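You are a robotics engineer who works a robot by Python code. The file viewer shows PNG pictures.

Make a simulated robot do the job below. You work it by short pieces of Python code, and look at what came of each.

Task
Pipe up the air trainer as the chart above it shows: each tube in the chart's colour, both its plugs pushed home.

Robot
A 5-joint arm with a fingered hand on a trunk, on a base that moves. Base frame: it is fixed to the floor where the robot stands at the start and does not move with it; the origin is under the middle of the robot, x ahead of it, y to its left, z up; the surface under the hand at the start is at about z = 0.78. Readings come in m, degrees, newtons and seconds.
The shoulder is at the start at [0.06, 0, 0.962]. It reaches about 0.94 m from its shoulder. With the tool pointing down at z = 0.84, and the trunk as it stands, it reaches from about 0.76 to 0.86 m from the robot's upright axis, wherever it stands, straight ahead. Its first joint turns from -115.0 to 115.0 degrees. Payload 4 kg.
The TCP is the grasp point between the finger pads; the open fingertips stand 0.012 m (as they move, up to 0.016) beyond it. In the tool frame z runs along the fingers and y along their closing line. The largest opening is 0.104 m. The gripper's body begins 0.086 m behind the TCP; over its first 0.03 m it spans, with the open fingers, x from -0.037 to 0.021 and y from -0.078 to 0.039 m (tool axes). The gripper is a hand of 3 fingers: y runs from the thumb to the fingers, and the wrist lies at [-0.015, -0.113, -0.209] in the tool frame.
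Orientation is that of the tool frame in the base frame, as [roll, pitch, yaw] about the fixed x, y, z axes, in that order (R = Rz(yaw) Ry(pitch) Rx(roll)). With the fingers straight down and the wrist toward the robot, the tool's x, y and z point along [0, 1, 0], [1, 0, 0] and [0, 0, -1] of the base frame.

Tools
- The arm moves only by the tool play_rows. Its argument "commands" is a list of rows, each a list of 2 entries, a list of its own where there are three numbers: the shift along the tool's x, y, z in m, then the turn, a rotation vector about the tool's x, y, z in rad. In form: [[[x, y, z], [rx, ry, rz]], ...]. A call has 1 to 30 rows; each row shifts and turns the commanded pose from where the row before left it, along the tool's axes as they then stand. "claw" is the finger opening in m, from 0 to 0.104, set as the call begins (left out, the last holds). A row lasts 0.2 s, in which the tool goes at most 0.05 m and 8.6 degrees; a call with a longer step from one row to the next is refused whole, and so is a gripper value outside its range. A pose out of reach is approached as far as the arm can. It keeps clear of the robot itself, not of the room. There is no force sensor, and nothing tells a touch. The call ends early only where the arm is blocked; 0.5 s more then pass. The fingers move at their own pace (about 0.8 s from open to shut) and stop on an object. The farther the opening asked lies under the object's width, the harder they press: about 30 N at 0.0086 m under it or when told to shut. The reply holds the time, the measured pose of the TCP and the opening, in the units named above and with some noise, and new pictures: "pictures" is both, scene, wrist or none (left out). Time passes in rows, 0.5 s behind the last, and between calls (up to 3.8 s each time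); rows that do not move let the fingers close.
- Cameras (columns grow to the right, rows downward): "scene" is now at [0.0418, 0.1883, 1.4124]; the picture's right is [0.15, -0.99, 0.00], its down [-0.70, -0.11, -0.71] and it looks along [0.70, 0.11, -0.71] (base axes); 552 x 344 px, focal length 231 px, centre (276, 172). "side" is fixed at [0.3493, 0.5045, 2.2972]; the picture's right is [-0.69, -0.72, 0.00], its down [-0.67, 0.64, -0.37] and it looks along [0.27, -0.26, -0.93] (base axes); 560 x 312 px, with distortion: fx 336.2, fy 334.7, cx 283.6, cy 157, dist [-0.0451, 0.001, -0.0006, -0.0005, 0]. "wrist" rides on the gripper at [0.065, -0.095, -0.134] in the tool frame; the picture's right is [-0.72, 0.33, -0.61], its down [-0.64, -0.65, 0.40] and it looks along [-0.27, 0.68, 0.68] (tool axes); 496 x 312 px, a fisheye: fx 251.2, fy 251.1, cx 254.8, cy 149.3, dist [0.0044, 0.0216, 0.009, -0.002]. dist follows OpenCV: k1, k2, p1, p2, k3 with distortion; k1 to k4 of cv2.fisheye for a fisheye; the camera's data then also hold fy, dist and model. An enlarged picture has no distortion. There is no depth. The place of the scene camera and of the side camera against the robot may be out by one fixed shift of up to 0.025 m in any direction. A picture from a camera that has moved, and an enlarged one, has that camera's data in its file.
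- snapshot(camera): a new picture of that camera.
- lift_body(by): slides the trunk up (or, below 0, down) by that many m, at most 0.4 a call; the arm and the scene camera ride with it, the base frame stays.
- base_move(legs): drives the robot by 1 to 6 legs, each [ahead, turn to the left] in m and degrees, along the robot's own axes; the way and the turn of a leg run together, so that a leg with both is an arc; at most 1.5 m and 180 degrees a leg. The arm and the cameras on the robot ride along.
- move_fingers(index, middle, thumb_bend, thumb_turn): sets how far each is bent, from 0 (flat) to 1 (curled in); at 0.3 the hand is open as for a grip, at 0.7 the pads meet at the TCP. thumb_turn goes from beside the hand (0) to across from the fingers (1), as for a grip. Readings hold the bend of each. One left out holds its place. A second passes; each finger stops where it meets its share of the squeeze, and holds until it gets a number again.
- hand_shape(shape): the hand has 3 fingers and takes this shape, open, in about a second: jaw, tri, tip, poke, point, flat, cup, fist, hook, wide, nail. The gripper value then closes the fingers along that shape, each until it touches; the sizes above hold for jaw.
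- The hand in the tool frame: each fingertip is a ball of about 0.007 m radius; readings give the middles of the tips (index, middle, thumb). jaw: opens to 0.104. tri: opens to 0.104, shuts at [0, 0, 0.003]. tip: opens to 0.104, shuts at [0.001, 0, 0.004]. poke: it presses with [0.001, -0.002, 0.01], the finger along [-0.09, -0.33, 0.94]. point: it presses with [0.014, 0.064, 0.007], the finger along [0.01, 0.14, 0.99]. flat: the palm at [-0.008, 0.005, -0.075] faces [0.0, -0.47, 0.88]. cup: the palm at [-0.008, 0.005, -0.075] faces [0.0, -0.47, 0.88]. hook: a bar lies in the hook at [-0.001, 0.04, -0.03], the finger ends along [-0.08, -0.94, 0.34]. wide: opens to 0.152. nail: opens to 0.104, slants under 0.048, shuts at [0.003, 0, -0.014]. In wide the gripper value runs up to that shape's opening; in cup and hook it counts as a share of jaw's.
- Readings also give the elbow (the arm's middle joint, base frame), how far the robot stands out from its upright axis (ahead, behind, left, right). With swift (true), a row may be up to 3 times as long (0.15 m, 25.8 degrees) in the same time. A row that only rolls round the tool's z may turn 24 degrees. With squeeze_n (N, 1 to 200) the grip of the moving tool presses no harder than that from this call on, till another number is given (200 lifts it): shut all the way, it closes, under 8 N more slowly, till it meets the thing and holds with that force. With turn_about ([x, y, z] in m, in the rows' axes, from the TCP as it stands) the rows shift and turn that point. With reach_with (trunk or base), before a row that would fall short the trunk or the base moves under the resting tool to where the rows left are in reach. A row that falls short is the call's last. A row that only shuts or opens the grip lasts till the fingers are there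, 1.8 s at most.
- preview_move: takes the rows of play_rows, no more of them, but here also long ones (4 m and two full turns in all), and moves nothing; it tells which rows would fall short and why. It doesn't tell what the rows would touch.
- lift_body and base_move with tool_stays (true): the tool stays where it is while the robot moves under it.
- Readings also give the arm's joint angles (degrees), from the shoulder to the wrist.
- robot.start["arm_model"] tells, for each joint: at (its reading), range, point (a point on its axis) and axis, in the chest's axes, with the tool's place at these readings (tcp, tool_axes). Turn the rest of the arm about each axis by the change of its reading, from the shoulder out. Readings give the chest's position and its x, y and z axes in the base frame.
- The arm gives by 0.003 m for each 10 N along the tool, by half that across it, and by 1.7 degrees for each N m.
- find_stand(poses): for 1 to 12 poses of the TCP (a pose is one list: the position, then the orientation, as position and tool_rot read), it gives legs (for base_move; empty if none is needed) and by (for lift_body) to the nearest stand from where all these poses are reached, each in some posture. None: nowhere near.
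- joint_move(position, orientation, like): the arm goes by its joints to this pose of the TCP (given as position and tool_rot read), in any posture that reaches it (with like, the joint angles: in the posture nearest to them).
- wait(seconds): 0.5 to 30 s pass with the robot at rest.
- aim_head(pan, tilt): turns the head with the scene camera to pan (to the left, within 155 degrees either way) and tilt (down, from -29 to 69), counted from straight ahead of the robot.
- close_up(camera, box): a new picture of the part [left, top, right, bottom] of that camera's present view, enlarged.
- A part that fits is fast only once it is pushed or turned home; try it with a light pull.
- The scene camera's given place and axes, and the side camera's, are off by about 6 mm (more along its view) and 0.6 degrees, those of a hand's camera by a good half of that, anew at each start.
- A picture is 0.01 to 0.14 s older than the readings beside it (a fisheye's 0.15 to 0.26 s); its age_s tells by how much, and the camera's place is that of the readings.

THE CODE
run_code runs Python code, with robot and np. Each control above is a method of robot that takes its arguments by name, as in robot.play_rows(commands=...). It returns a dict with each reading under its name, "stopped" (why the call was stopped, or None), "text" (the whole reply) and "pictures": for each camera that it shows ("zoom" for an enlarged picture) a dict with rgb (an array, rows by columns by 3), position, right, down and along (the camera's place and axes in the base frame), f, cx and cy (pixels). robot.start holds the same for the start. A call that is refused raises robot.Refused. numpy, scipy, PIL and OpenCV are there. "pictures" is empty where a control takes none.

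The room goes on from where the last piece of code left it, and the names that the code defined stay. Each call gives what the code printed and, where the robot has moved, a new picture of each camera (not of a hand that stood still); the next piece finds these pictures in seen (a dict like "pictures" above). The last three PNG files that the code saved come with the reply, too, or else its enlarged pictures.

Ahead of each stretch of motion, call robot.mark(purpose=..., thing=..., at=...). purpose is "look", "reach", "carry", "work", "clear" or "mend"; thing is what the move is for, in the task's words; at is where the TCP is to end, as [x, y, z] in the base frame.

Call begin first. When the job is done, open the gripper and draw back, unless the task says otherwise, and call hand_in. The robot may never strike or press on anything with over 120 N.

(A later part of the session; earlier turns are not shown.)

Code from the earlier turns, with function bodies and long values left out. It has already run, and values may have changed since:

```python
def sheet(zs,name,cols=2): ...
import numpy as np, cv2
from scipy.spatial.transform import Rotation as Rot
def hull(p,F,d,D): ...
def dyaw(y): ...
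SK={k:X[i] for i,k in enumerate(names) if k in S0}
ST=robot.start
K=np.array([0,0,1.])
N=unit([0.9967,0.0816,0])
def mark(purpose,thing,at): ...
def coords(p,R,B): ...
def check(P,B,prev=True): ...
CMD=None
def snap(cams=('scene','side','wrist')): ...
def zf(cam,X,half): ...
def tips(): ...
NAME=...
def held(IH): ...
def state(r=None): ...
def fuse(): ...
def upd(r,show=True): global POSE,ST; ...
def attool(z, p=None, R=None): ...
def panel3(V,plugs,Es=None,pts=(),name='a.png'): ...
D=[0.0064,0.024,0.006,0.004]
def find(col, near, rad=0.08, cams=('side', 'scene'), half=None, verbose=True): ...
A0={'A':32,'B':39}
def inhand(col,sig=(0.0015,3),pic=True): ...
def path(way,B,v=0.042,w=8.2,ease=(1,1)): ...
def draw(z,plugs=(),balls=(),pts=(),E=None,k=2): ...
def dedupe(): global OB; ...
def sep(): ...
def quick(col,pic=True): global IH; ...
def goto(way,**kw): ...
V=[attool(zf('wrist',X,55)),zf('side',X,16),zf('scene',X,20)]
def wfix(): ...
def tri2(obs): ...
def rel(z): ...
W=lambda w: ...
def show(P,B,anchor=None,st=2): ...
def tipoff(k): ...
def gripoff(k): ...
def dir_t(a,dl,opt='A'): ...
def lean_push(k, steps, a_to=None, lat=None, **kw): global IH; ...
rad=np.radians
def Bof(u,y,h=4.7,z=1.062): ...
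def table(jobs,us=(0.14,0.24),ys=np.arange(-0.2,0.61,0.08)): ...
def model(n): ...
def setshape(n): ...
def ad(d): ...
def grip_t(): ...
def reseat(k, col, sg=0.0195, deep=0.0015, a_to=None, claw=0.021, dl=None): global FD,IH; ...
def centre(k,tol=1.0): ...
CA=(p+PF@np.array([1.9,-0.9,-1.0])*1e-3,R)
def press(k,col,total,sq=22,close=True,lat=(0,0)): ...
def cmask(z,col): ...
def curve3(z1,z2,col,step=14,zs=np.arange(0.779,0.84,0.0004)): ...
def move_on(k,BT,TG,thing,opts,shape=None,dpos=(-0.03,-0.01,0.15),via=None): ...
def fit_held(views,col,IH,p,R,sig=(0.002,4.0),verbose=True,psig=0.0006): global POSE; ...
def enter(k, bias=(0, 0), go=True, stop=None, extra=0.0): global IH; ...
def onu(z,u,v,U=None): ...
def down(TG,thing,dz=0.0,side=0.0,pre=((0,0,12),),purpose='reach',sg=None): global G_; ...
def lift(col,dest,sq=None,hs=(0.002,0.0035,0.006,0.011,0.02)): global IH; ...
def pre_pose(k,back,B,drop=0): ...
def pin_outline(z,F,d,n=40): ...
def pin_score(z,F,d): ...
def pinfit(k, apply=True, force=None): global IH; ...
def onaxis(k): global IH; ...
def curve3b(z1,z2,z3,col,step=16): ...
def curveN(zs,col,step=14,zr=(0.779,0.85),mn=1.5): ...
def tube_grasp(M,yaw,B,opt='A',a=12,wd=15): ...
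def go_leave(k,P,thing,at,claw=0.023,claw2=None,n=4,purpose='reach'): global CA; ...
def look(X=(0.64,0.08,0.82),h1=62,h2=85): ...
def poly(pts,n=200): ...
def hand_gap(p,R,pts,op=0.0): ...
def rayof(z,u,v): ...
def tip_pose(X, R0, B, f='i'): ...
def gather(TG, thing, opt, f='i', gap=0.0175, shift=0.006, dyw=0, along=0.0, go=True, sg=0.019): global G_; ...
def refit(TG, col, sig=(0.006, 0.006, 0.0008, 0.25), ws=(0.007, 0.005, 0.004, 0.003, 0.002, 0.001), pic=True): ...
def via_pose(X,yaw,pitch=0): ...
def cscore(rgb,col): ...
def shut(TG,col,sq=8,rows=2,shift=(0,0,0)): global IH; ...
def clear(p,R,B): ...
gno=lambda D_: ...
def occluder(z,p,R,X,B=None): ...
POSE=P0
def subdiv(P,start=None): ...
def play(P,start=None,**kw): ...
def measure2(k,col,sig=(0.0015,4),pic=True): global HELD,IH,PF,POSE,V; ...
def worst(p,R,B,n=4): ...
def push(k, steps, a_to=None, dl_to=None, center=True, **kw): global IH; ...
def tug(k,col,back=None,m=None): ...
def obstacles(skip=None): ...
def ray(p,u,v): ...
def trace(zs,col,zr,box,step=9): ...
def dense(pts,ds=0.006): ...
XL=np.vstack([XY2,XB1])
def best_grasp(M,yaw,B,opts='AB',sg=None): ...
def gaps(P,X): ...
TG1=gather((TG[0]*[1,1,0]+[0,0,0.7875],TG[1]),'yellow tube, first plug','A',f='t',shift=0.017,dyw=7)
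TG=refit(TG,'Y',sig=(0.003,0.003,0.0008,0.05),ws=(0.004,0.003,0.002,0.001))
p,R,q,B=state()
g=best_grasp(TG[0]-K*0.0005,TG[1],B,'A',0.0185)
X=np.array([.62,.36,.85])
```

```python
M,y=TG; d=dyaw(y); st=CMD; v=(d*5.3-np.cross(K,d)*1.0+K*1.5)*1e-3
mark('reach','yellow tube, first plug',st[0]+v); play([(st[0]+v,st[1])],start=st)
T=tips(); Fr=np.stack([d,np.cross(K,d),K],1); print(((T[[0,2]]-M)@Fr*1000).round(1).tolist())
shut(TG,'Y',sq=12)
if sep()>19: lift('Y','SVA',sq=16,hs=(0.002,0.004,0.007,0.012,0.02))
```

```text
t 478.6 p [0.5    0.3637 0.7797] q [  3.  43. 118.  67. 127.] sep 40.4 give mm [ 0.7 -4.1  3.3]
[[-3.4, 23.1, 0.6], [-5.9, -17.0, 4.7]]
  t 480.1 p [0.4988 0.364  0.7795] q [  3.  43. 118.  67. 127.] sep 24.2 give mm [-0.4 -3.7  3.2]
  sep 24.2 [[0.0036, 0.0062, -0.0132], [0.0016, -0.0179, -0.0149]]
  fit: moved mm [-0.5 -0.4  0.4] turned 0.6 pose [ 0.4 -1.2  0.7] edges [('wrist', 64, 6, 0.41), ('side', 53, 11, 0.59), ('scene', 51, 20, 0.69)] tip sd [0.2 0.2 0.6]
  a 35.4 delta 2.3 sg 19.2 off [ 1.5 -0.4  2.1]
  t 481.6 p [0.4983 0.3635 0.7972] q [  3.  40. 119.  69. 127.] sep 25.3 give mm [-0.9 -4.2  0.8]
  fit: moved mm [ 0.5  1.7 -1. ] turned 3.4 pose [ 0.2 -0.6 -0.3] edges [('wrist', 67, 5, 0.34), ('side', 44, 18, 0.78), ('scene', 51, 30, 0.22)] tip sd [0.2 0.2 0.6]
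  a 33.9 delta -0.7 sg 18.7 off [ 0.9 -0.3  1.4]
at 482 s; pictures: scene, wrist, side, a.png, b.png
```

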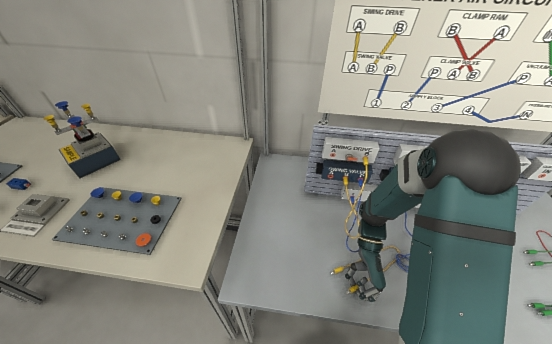

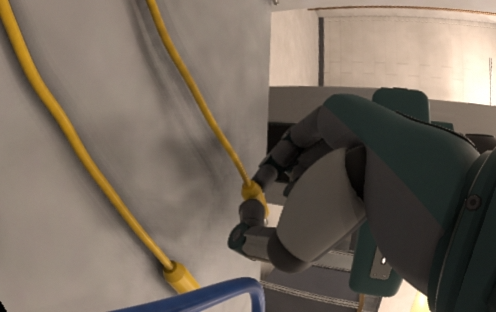

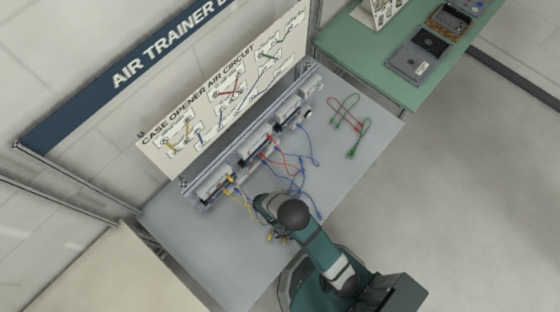

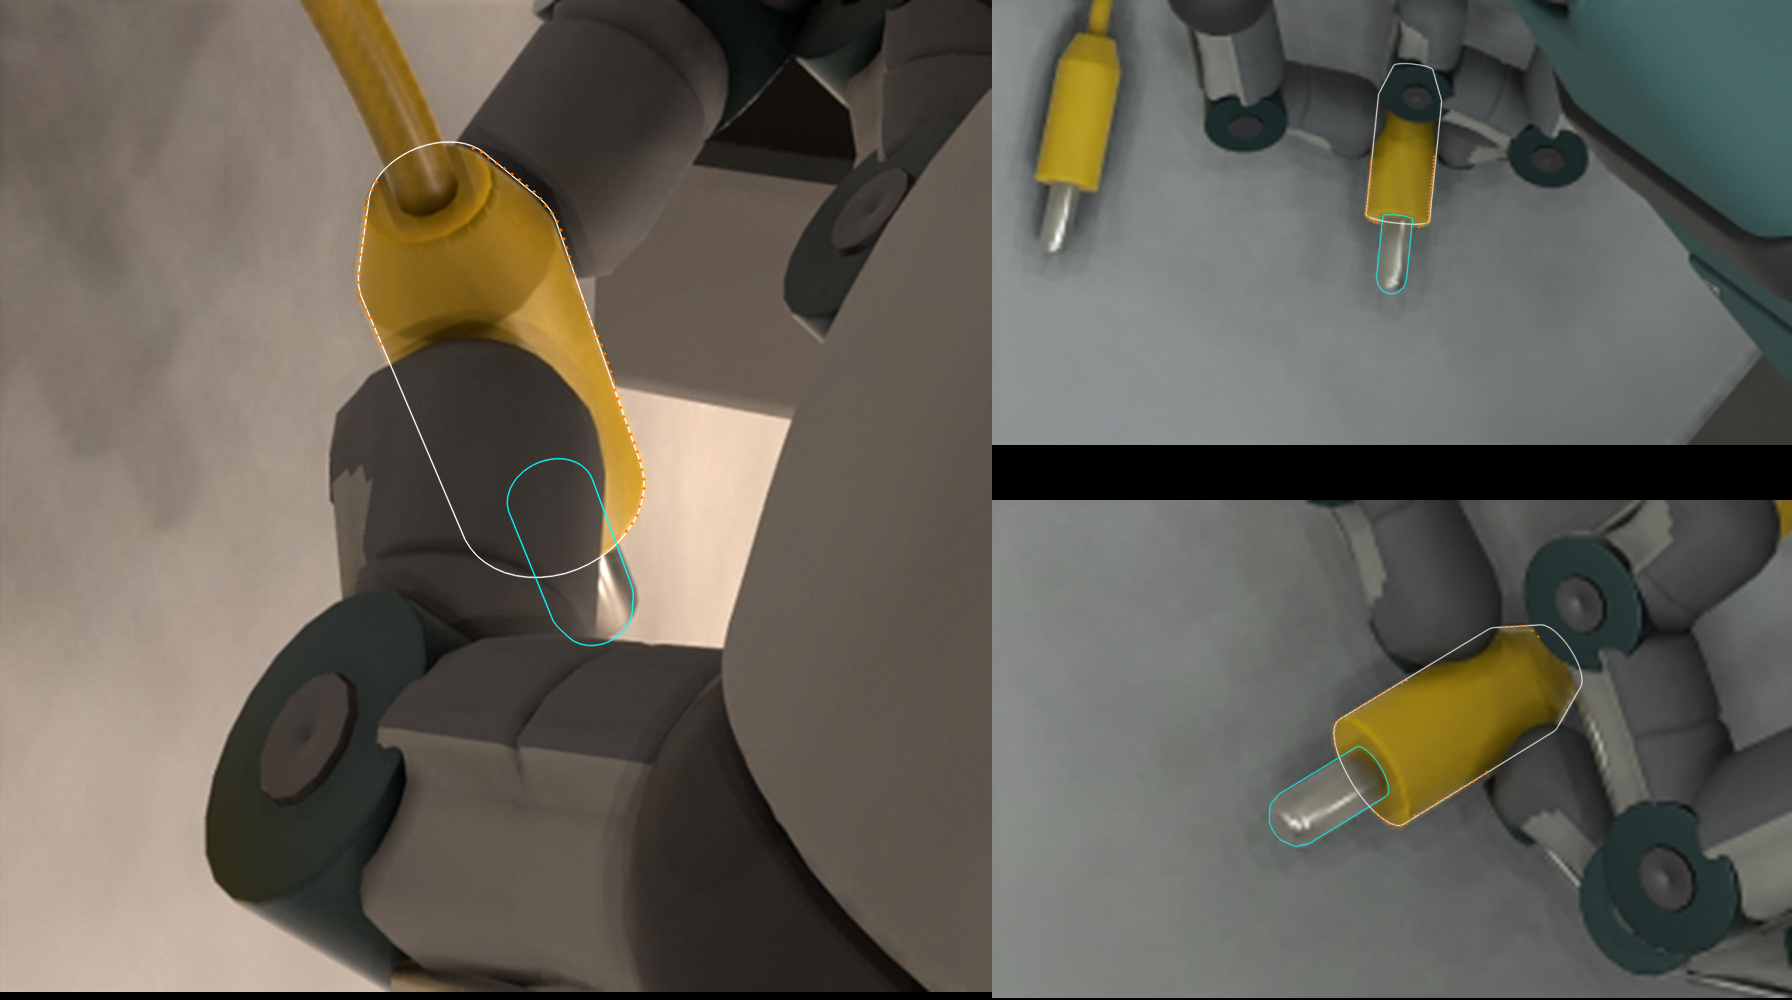

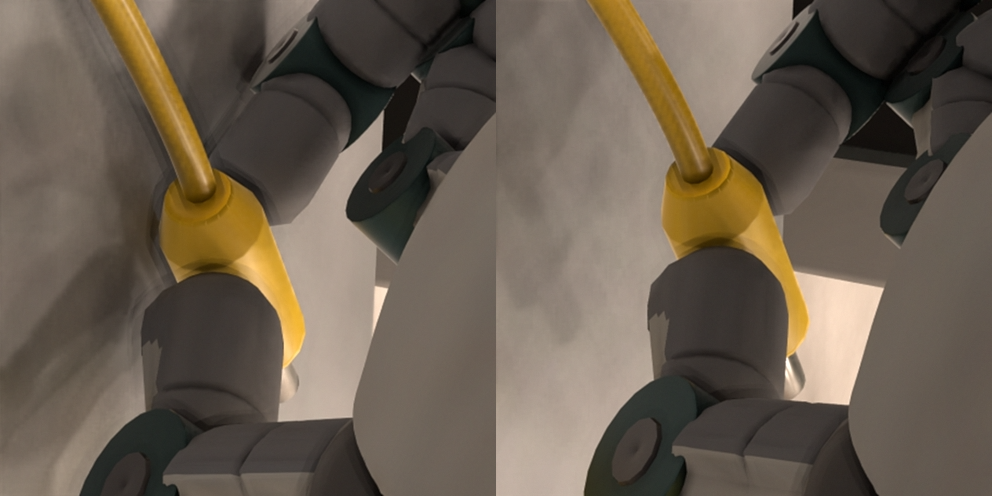

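```python
PHI=0; A0['A']=34
p,R,q,B=state(); c0=coords(p,R,B); cE=pre_pose('SVA',0.03,B,4); print(np.degrees(c0[3:]),cE[:3],np.degrees(cE[3:]))
way=[c0,W([0.475,0.36,0.87,226,127]),W([0.465,0.44,0.915,222,127]),W([0.49,0.55,0.95,215,115]),W([0.56,0.62,1.02,200,60]),W([0.63,0.62,1.06,180,-20]),W([0.69,0.56,1.02,160,-80]),W([0.745,0.495,0.96,153,-92]),cE]
P=path(way,B); check(P,B); show(P,B,st=2); print(gaps(P,XL))
```

```text
[227.7673 127.144 ] [0.7708 0.4622 0.9244] [156.4712 -96.3496]
rows 38 min table 0.037 panel 0.026 far 0.000 qmin [-33.  12.  83.  22. -96.] qmax [  4.  37. 128.  85. 127.]
every row is in reach
[0.493 0.362 0.815] [  4.  37. 121.  70. 127.] [0.037 0.084] head 130 pitch 2 
[0.471 0.371 0.885] [  1.  22. 128.  75. 127.] [0.108 0.113] head 132 pitch 1 
[0.465 0.436 0.913] [-15.  17. 127.  78. 127.] [0.134 0.132] head 148 pitch -1 
[0.475 0.503 0.934] [-27.  17. 120.  81. 123.] [0.153 0.155] head 163 pitch -1 
[0.495 0.558 0.956] [-32.  19. 111.  83. 112.] [0.169 0.169] head 177 pitch -0 
[0.516 0.589 0.979] [-33.  21. 104.  84.  98.] [0.187 0.189] head -170 pitch -0 
[0.535 0.609 0.999] [-33.  22.  98.  85.  82.] [0.202 0.183] head -156 pitch -1 
[0.554 0.619 1.015] [-32.  23.  93.  85.  66.] [0.215 0.162] head -142 pitch -4 
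[0.57  0.62  1.028] [-31.  24.  90.  84.  50.] [0.226 0.147] head -128 pitch -9 
[0.585 0.62  1.039] [-31.  24.  87.  82.  33.] [0.237 0.141] head -114 pitch -15 
[0.598 0.62  1.049] [-31.  24.  85.  81.  18.] [0.248 0.144] head -98 pitch -19 
[0.611 0.62  1.056] [-31.  24.  83.  79.   2.] [0.257 0.149] head -82 pitch -23 
[0.624 0.62  1.06 ] [-31.  23.  83.  75. -13.] [0.264 0.155] head -65 pitch -26 
[0.637 0.619 1.059] [-31.  22.  85.  71. -28.] [0.266 0.162] head -48 pitch -26 
[0.649 0.61  1.054] [-31.  19.  89.  64. -44.] [0.263 0.161] head -30 pitch -23 
[0.662 0.593 1.043] [-30.  16.  97.  56. -60.] [0.252 0.142] head -14 pitch -18 
[0.686 0.564 1.023] [-26.  12. 106.  43. -78.] [0.231 0.114] head -1 pitch -10 
[0.73  0.514 0.978] [-19.  15. 113.  27. -89.] [0.184 0.074] head 3 pitch -2 
[0.764 0.471 0.934] [-14.  22. 110.  23. -95.] [0.138 0.039] head 2 pitch -2 
[0.771 0.462 0.924] [-13.  24. 109.  24. -96.] [0.128 0.026] head 2 pitch -3 
[27, 37, 53, 53, 78, 122, 143, 151, 156, 161, 168, 177, 186, 195, 204, 210, 217, 224, 229, 235, 241, 248, 254, 260, 261, 258, 252, 245, 235, 224, 209, 192, 168, 134, 100, 70, 42, 28]
at 482 s; pictures: scene, wrist, side
```

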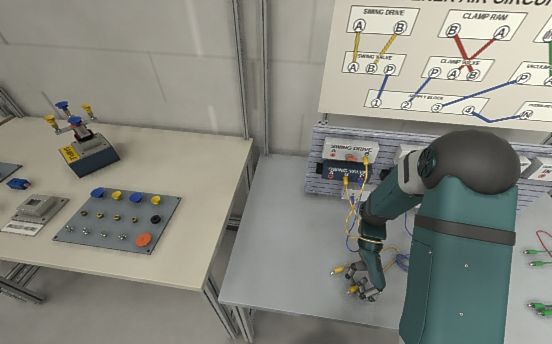

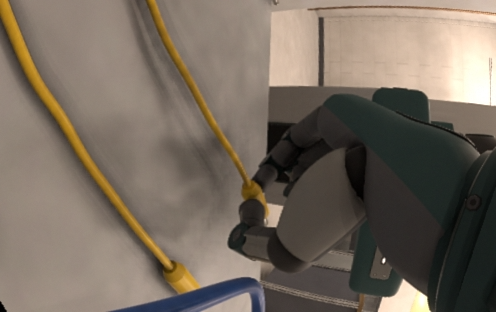

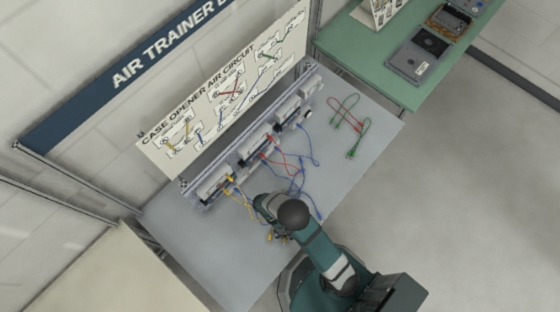

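```python
way=[c0,W([0.472,0.36,0.855,224,127]),W([0.458,0.44,0.875,219,130]),W([0.47,0.54,0.885,216,132]),W([0.50,0.60,0.91,213,122])]
P=path(way,B); ok=check(P,B); show(P,B,st=2); G=gaps(P,XL); print(G)
if ok and min(G)>15:
    mark('carry','plug to socket '+NAME['SVA'],SK['SVA']-N*.02); play(P); wfix(); quick('Y') if False else None
    look((0.58,0.46,0.85),60,90)
```

```text
rows 10 min table 0.036 panel 0.087 far 0.000 qmin [-38.  20. 107.  69. 122.] qmax [  4.  36. 131.  79. 132.]
every row is in reach
[0.491 0.361 0.814] [  4.  36. 122.  69. 127.] [0.036 0.087] head 130 pitch 2 
[0.464 0.383 0.866] [ -2.  22. 131.  69. 128.] [0.087 0.124] head 135 pitch -2 
[0.458 0.452 0.877] [-19.  20. 130.  69. 130.] [0.098 0.142] head 150 pitch -5 
[0.468 0.532 0.884] [-33.  23. 121.  72. 132.] [0.104 0.174] head 162 pitch -7 
[0.493 0.59  0.904] [-37.  26. 110.  77. 125.] [0.122 0.189] head 172 pitch -5 
[0.5  0.6  0.91] [-38.  27. 107.  79. 122.] [0.126 0.192] head 174 pitch -5 
[29, 39, 40, 55, 87, 131, 145, 161, 168, 171]
  t 484.2 p [0.4998 0.6002 0.9099] q [-38.  27. 108.  78. 122.] sep 24.1 give mm [-0.2  0.2 -0.1]
at 484 s; pictures: scene, wrist, side, a.png, b.png, c.png
```

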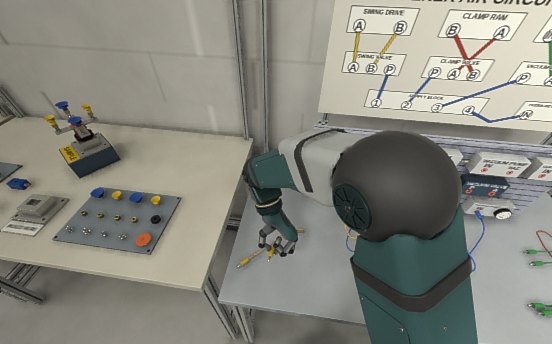

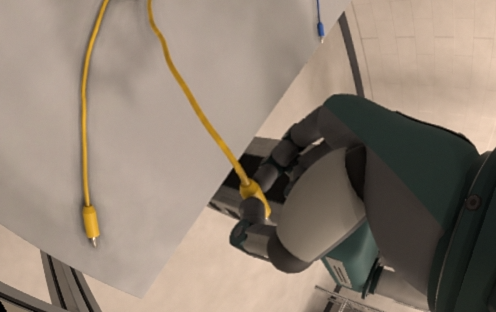

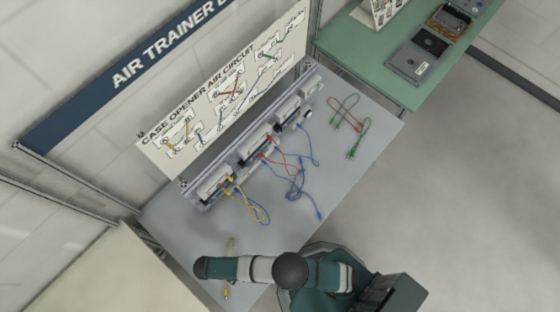

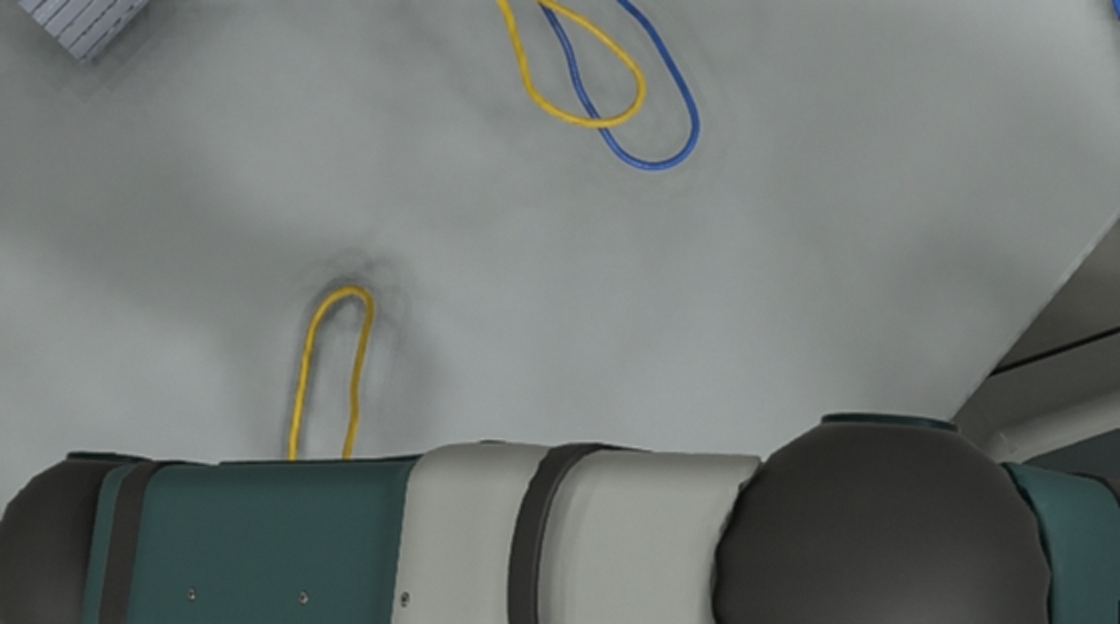

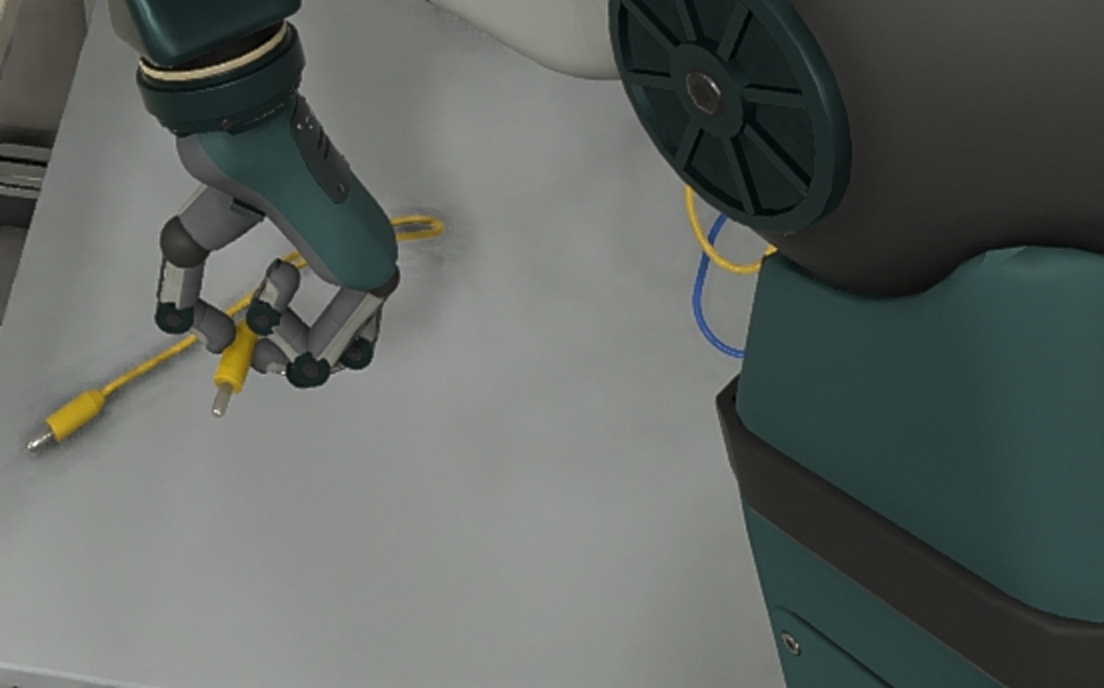

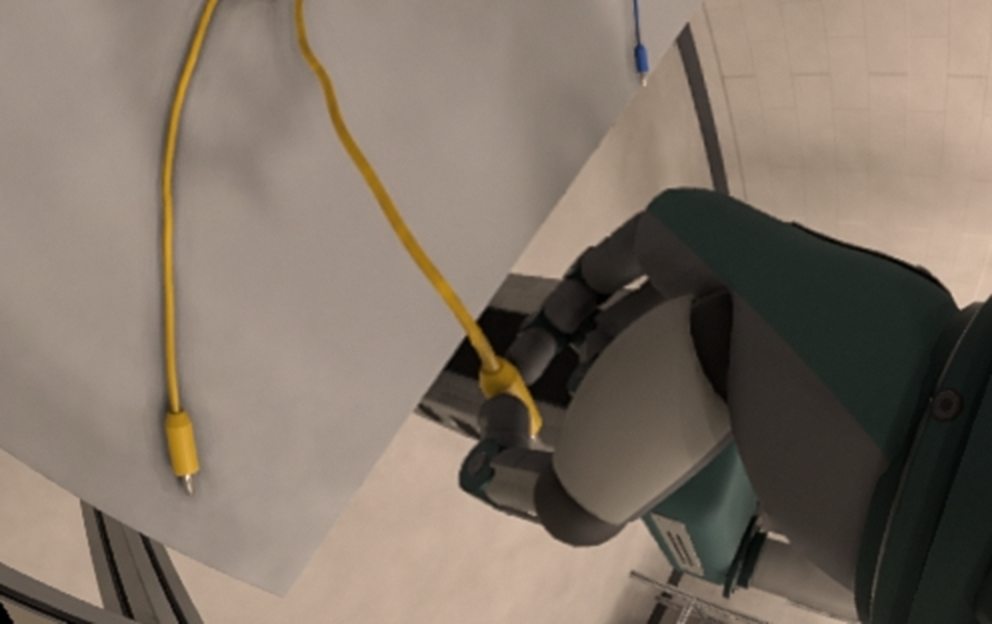

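```python
p,R,q,B=state(); c0=coords(p,R,B)
way=[c0,W([0.535,0.59,0.985,213,100]),W([0.585,0.565,1.06,207,50]),W([0.63,0.555,1.10,188,-15]),W([0.665,0.56,1.10,165,-70]),W([0.68,0.57,1.085,152,-84])]
P=path(way,B,w=7.5); ok=check(P,B); show(P,B,st=3); G=gaps(P,XL); print(G)
if ok and min(G)>15:
    play(P); wfix(); IH=inhand('Y',sig=(0.002,8))
    look((0.62,0.58,0.92),60,100)
```

```text
rows 30 min table 0.142 panel 0.102 far 0.000 qmin [-36.   3.  79.  40. -84.] qmax [-23.  26. 109.  97. 118.]
every row is in reach
[0.507 0.598 0.927] [-36.  26. 106.  81. 118.] [0.142 0.186] head 177 pitch -3 
[0.546 0.585 1.004] [-30.  25.  95.  93.  91.] [0.209 0.155] head -167 pitch 4 
[0.572 0.571 1.044] [-25.  25.  88.  96.  65.] [0.241 0.132] head -149 pitch 4 
[0.592 0.563 1.067] [-24.  26.  83.  97.  42.] [0.257 0.108] head -129 pitch -3 
[0.607 0.558 1.085] [-23.  25.  80.  95.  20.] [0.276 0.103] head -110 pitch -12 
[0.621 0.556 1.097] [-24.  23.  79.  90.  -1.] [0.294 0.108] head -89 pitch -21 
[0.634 0.555 1.1  ] [-24.  21.  81.  84. -21.] [0.302 0.123] head -66 pitch -26 
[0.646 0.556 1.1  ] [-25.  17.  85.  76. -41.] [0.306 0.135] head -41 pitch -26 
[0.658 0.558 1.1  ] [-26.  12.  92.  66. -61.] [0.309 0.142] head -18 pitch -20 
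[0.674 0.565 1.093] [-27.   5. 103.  49. -79.] [0.301 0.134] head 1 pitch -7 
[0.68  0.57  1.085] [-27.   3. 109.  40. -84.] [0.292 0.127] head 6 pitch -1 
[167, 165, 165, 166, 166, 164, 164, 166, 169, 174, 181, 189, 194, 199, 204, 210, 216, 221, 226, 228, 226, 224, 222, 220, 218, 215, 212, 208, 206, 204]
  t 491.4 p [0.6818 0.5709 1.0854] q [-27.   3. 108.  40. -84.] sep 22.9 give mm [1.9 0.7 0.4]
  fit: moved mm [ 0.3 -0.6  2.3] turned 27.0 pose [-0.2 -1.7 -0.4] edges [('wrist', 25, 6, 5.43), ('side', 0, 0, 0), ('scene', 49, 2, 0.6)] tip sd [1.2 0.9 2.2]
  a 12.3 delta 12.6 sg 17.8 off [ 0.8 -0.6  4.5]
at 492 s; pictures: scene, wrist, side, a.png, b.png, c.png
```

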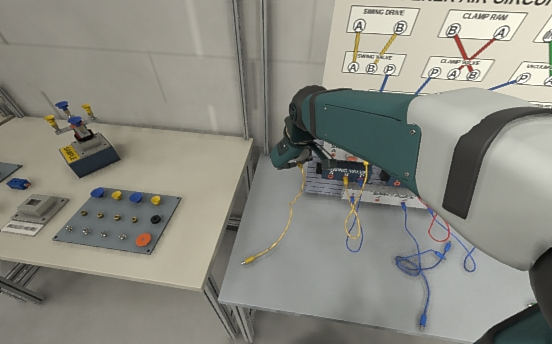

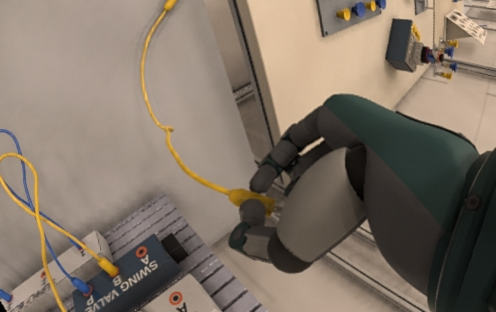

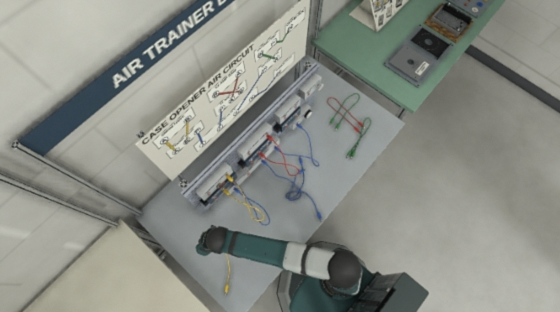

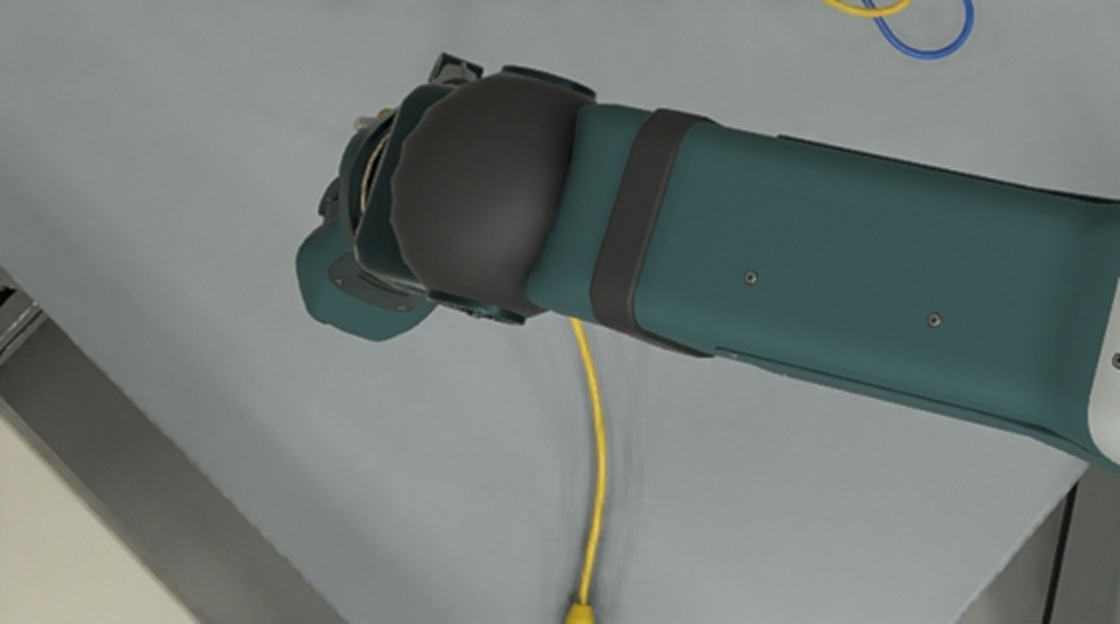

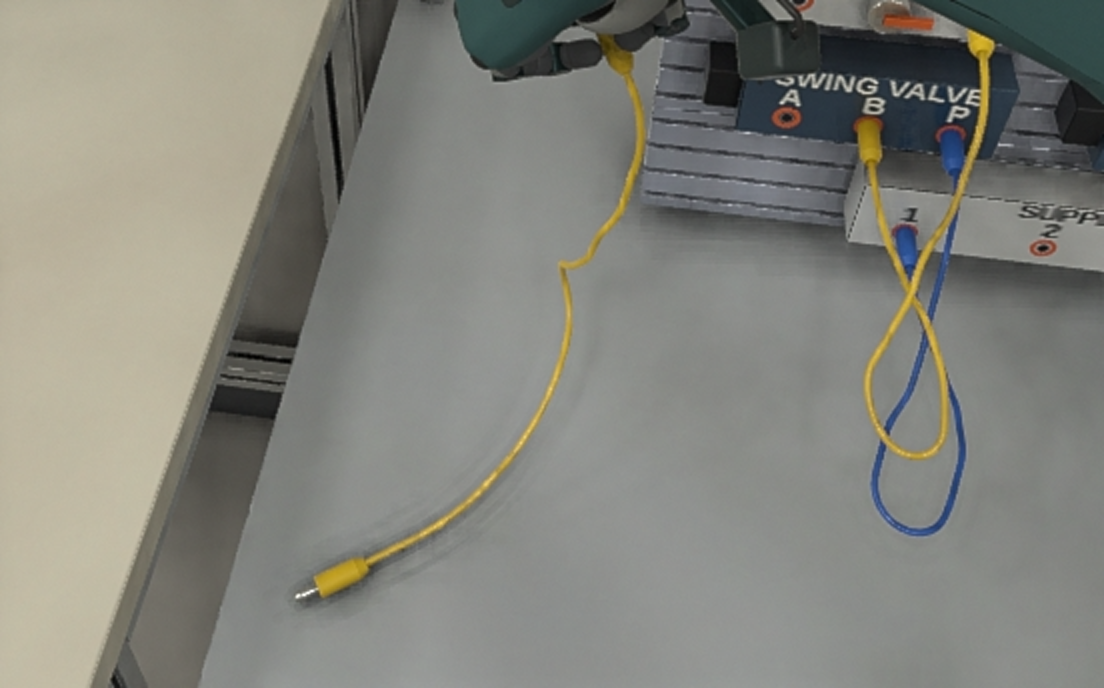

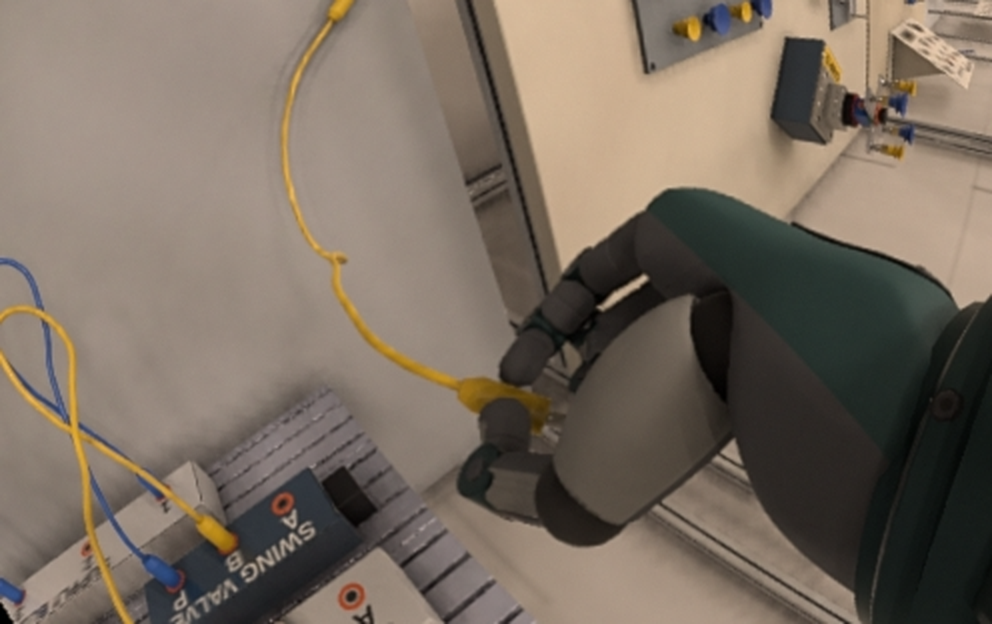

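```python
def refind(col,opt,As=range(-40,41,10),Ds=range(-20,31,10),views=('wrist','side','scene'),pic=True):
    global IH,V,POSE
    snap(); POSE=fuse(); p,R,q,B=state(); tp=np.array(ST['fingertips']); mid=(tp[0]+tp[2])/2; G=p+R@mid
    V=[attool(zf('wrist',G,55)),zf('side',G,14),zf('scene',G,20)]; SC=[cscore(z['rgb'],col) for z in V]; Ms=[cmask(z,col) for z in V]; out=[]
    for a in As:
      for dl in Ds:
        for dz in(0.001,0.004):
          n=dir_t(a,dl,opt); F=G+R@(n*0.018+np.array([0,0,dz])); d=R@n; s=0
          for z,m in zip(V,Ms):
            if z['cam'] not in views: continue
            im=np.zeros(m.shape,np.uint8); cv2.fillConvexPoly(im,np.round(hull(z,F,d,D)).astype(np.int32),1); s+=(m*im).sum()/max(im.sum(),1)*(2 if z['cam']=='wrist' else 1)
          out.append((s,a,dl,dz))
    out.sort(reverse=True); print(np.round(out[:4],3).tolist()); s,a,dl,dz=out[0]; n=dir_t(a,dl,opt)
    IH,Es=fit_held(V,col,(mid+n*0.018+[0,0,dz],n),p,R,sig=(0.003,10)); F,d=held(IH)
    if pic: panel3(V,[(F,d)],Es)
refind('Y','A')
```

```text
[[1.596, 20.0, 20.0, 0.004], [1.579, 20.0, 30.0, 0.004], [1.576, 10.0, 20.0, 0.004], [1.55, 30.0, 30.0, 0.004]]
  fit: moved mm [ 0.4 -0.4  4.8] turned 25.7 pose [-0.1  0.5 -0.1] edges [('wrist', 74, 7, 0.65), ('side', 5, 0, 2.02), ('scene', 29, 8, 1.2)] tip sd [0.8 0.4 1.3]
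  a -5.4 delta 17.4 sg 16.7 off [-0.8  0.   8.6]
at 492 s; pictures: a.png
```

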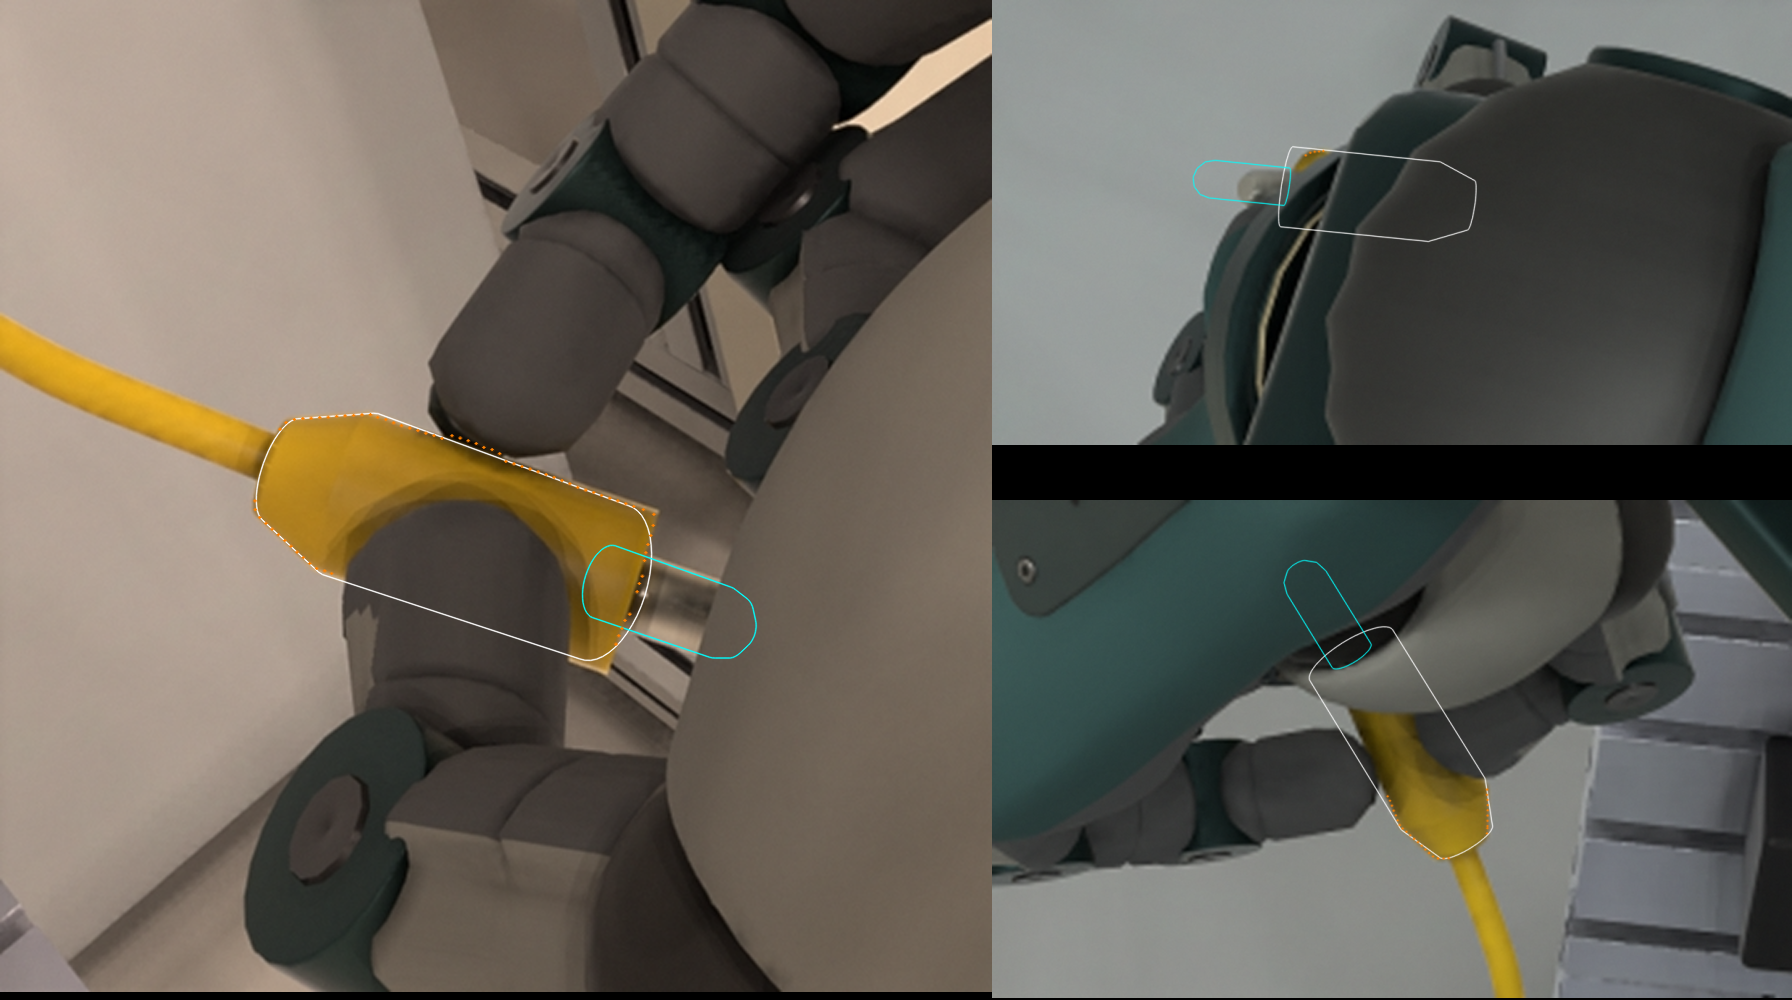

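```python
refind('Y','A',As=[-38,-30],Ds=[0,5,10,15]); F,d=held(IH); print(F,d,np.degrees(np.arcsin(d[2])))
```

```text
[[1.452, -38.0, 5.0, 0.004], [1.441, -38.0, 10.0, 0.004], [1.437, -30.0, 0.0, 0.004], [1.436, -30.0, 5.0, 0.004]]
  fit: moved mm [ 0.2 -0.4  4.8] turned 6.4 pose [ 0.  -0.3  0.2] edges [('wrist', 64, 7, 0.32), ('side', 10, 0, 0.31), ('scene', 35, 15, 0.41)] tip sd [0.4 0.4 0.3]
  a -35.4 delta -0.8 sg 12.7 off [-4.1 -0.5  5.8]
[0.6825 0.5761 1.1054] [0.3186 0.4874 0.813 ] 54.3896228359149
at 492 s; pictures: a.png
```

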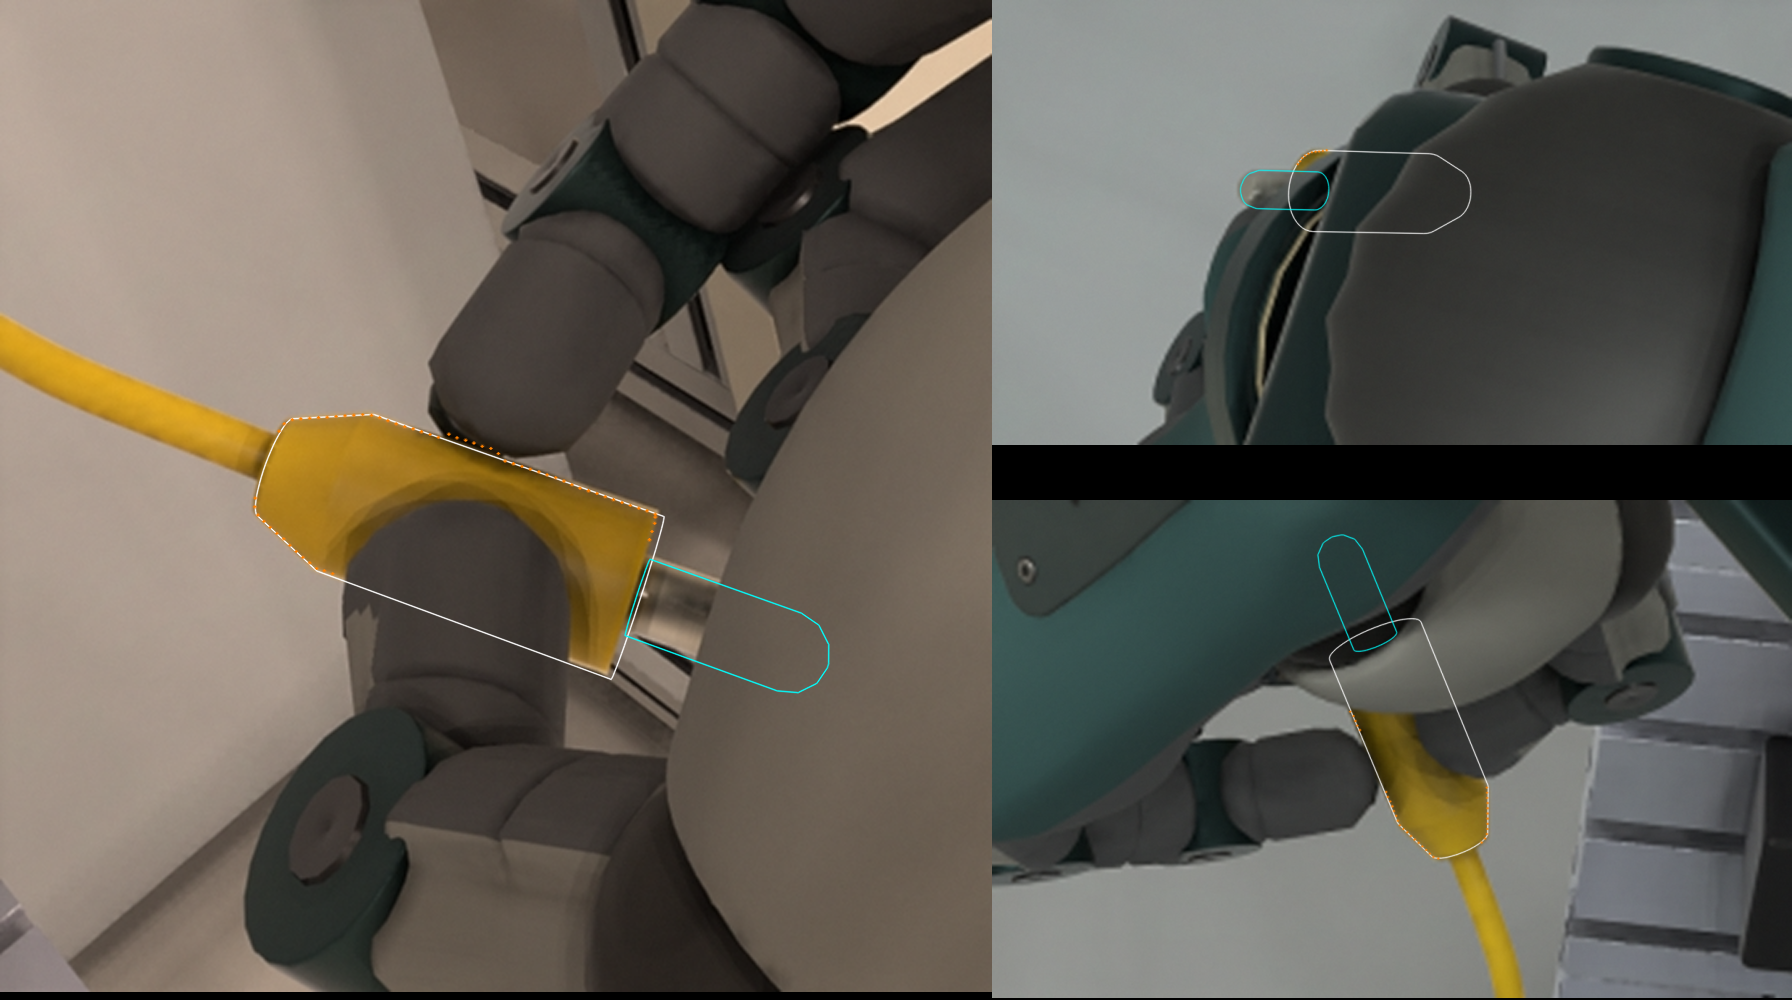

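```python
p,R,q,B=state(); c0=coords(p,R,B); Mt=np.array([0.735,0.535,0.788]); g=best_grasp(Mt,rad(-25),B,'A',0.019); cg=coords(g[3],g[4],B); print(g[0],g[2],np.degrees(g[5]).round(0),clear(g[3],g[4],B)[:2])
way=[c0,W([0.645,0.525,0.96,150,-76]),W([0.672,0.515,0.865,143,-68]),cg+[-0.015,-0.003,0.032,0,0],cg+[0,0,0.011,0,0]]
P=path(way,B); ok=check(P,B); show(P,B,st=2); G=gaps(P,XL); print(G)
if ok and min(G)>15:
    mark('mend','yellow plug, laid down to grip anew',P[-1][0]); play(P); wfix()
    look((0.64,0.58,0.80),60,100)
```

```text
0.4420068539905434 [36.0617 -0.4098 -3.8675] [-19.  41. 124. -35. -51.] (np.float64(0.0027244588370916034), np.float64(0.050583798911896634))
rows 11 min table 0.014 panel 0.051 far 0.000 qmin [-27.   1. 112. -34. -83.] qmax [-19.  39. 133.  38. -51.]
every row is in reach
[0.673 0.563 1.071] [-27.   2. 112.  38. -83.] [0.278 0.131] head 56 pitch 55 
[0.648 0.535 1.002] [-25.   2. 125.  24. -79.] [0.21  0.155] head 48 pitch 56 
[0.651 0.52  0.921] [-23.  10. 132.   6. -73.] [0.132 0.139] head 38 pitch 60 
[0.68  0.516 0.853] [-21.  23. 133. -15. -65.] [0.068 0.111] head 19 pitch 67 
[0.713 0.525 0.823] [-19.  31. 131. -31. -52.] [0.047 0.075] head -24 pitch 72 
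[0.741 0.531 0.789] [-19.  39. 125. -34. -51.] [0.014 0.051] head -30 pitch 71 
[0.741 0.531 0.789] [-19.  39. 125. -34. -51.] [0.014 0.051] head -30 pitch 71 
[195, 170, 142, 117, 92, 73, 73, 77, 80, 73, 68]
  t 494.4 p [0.7406 0.5339 0.7882] q [-19.  40. 125. -34. -50.] sep 10.5 give mm [ 0.1  2.4 -1.2]
at 494 s; pictures: scene, wrist, side, a.png, b.png, c.png
```

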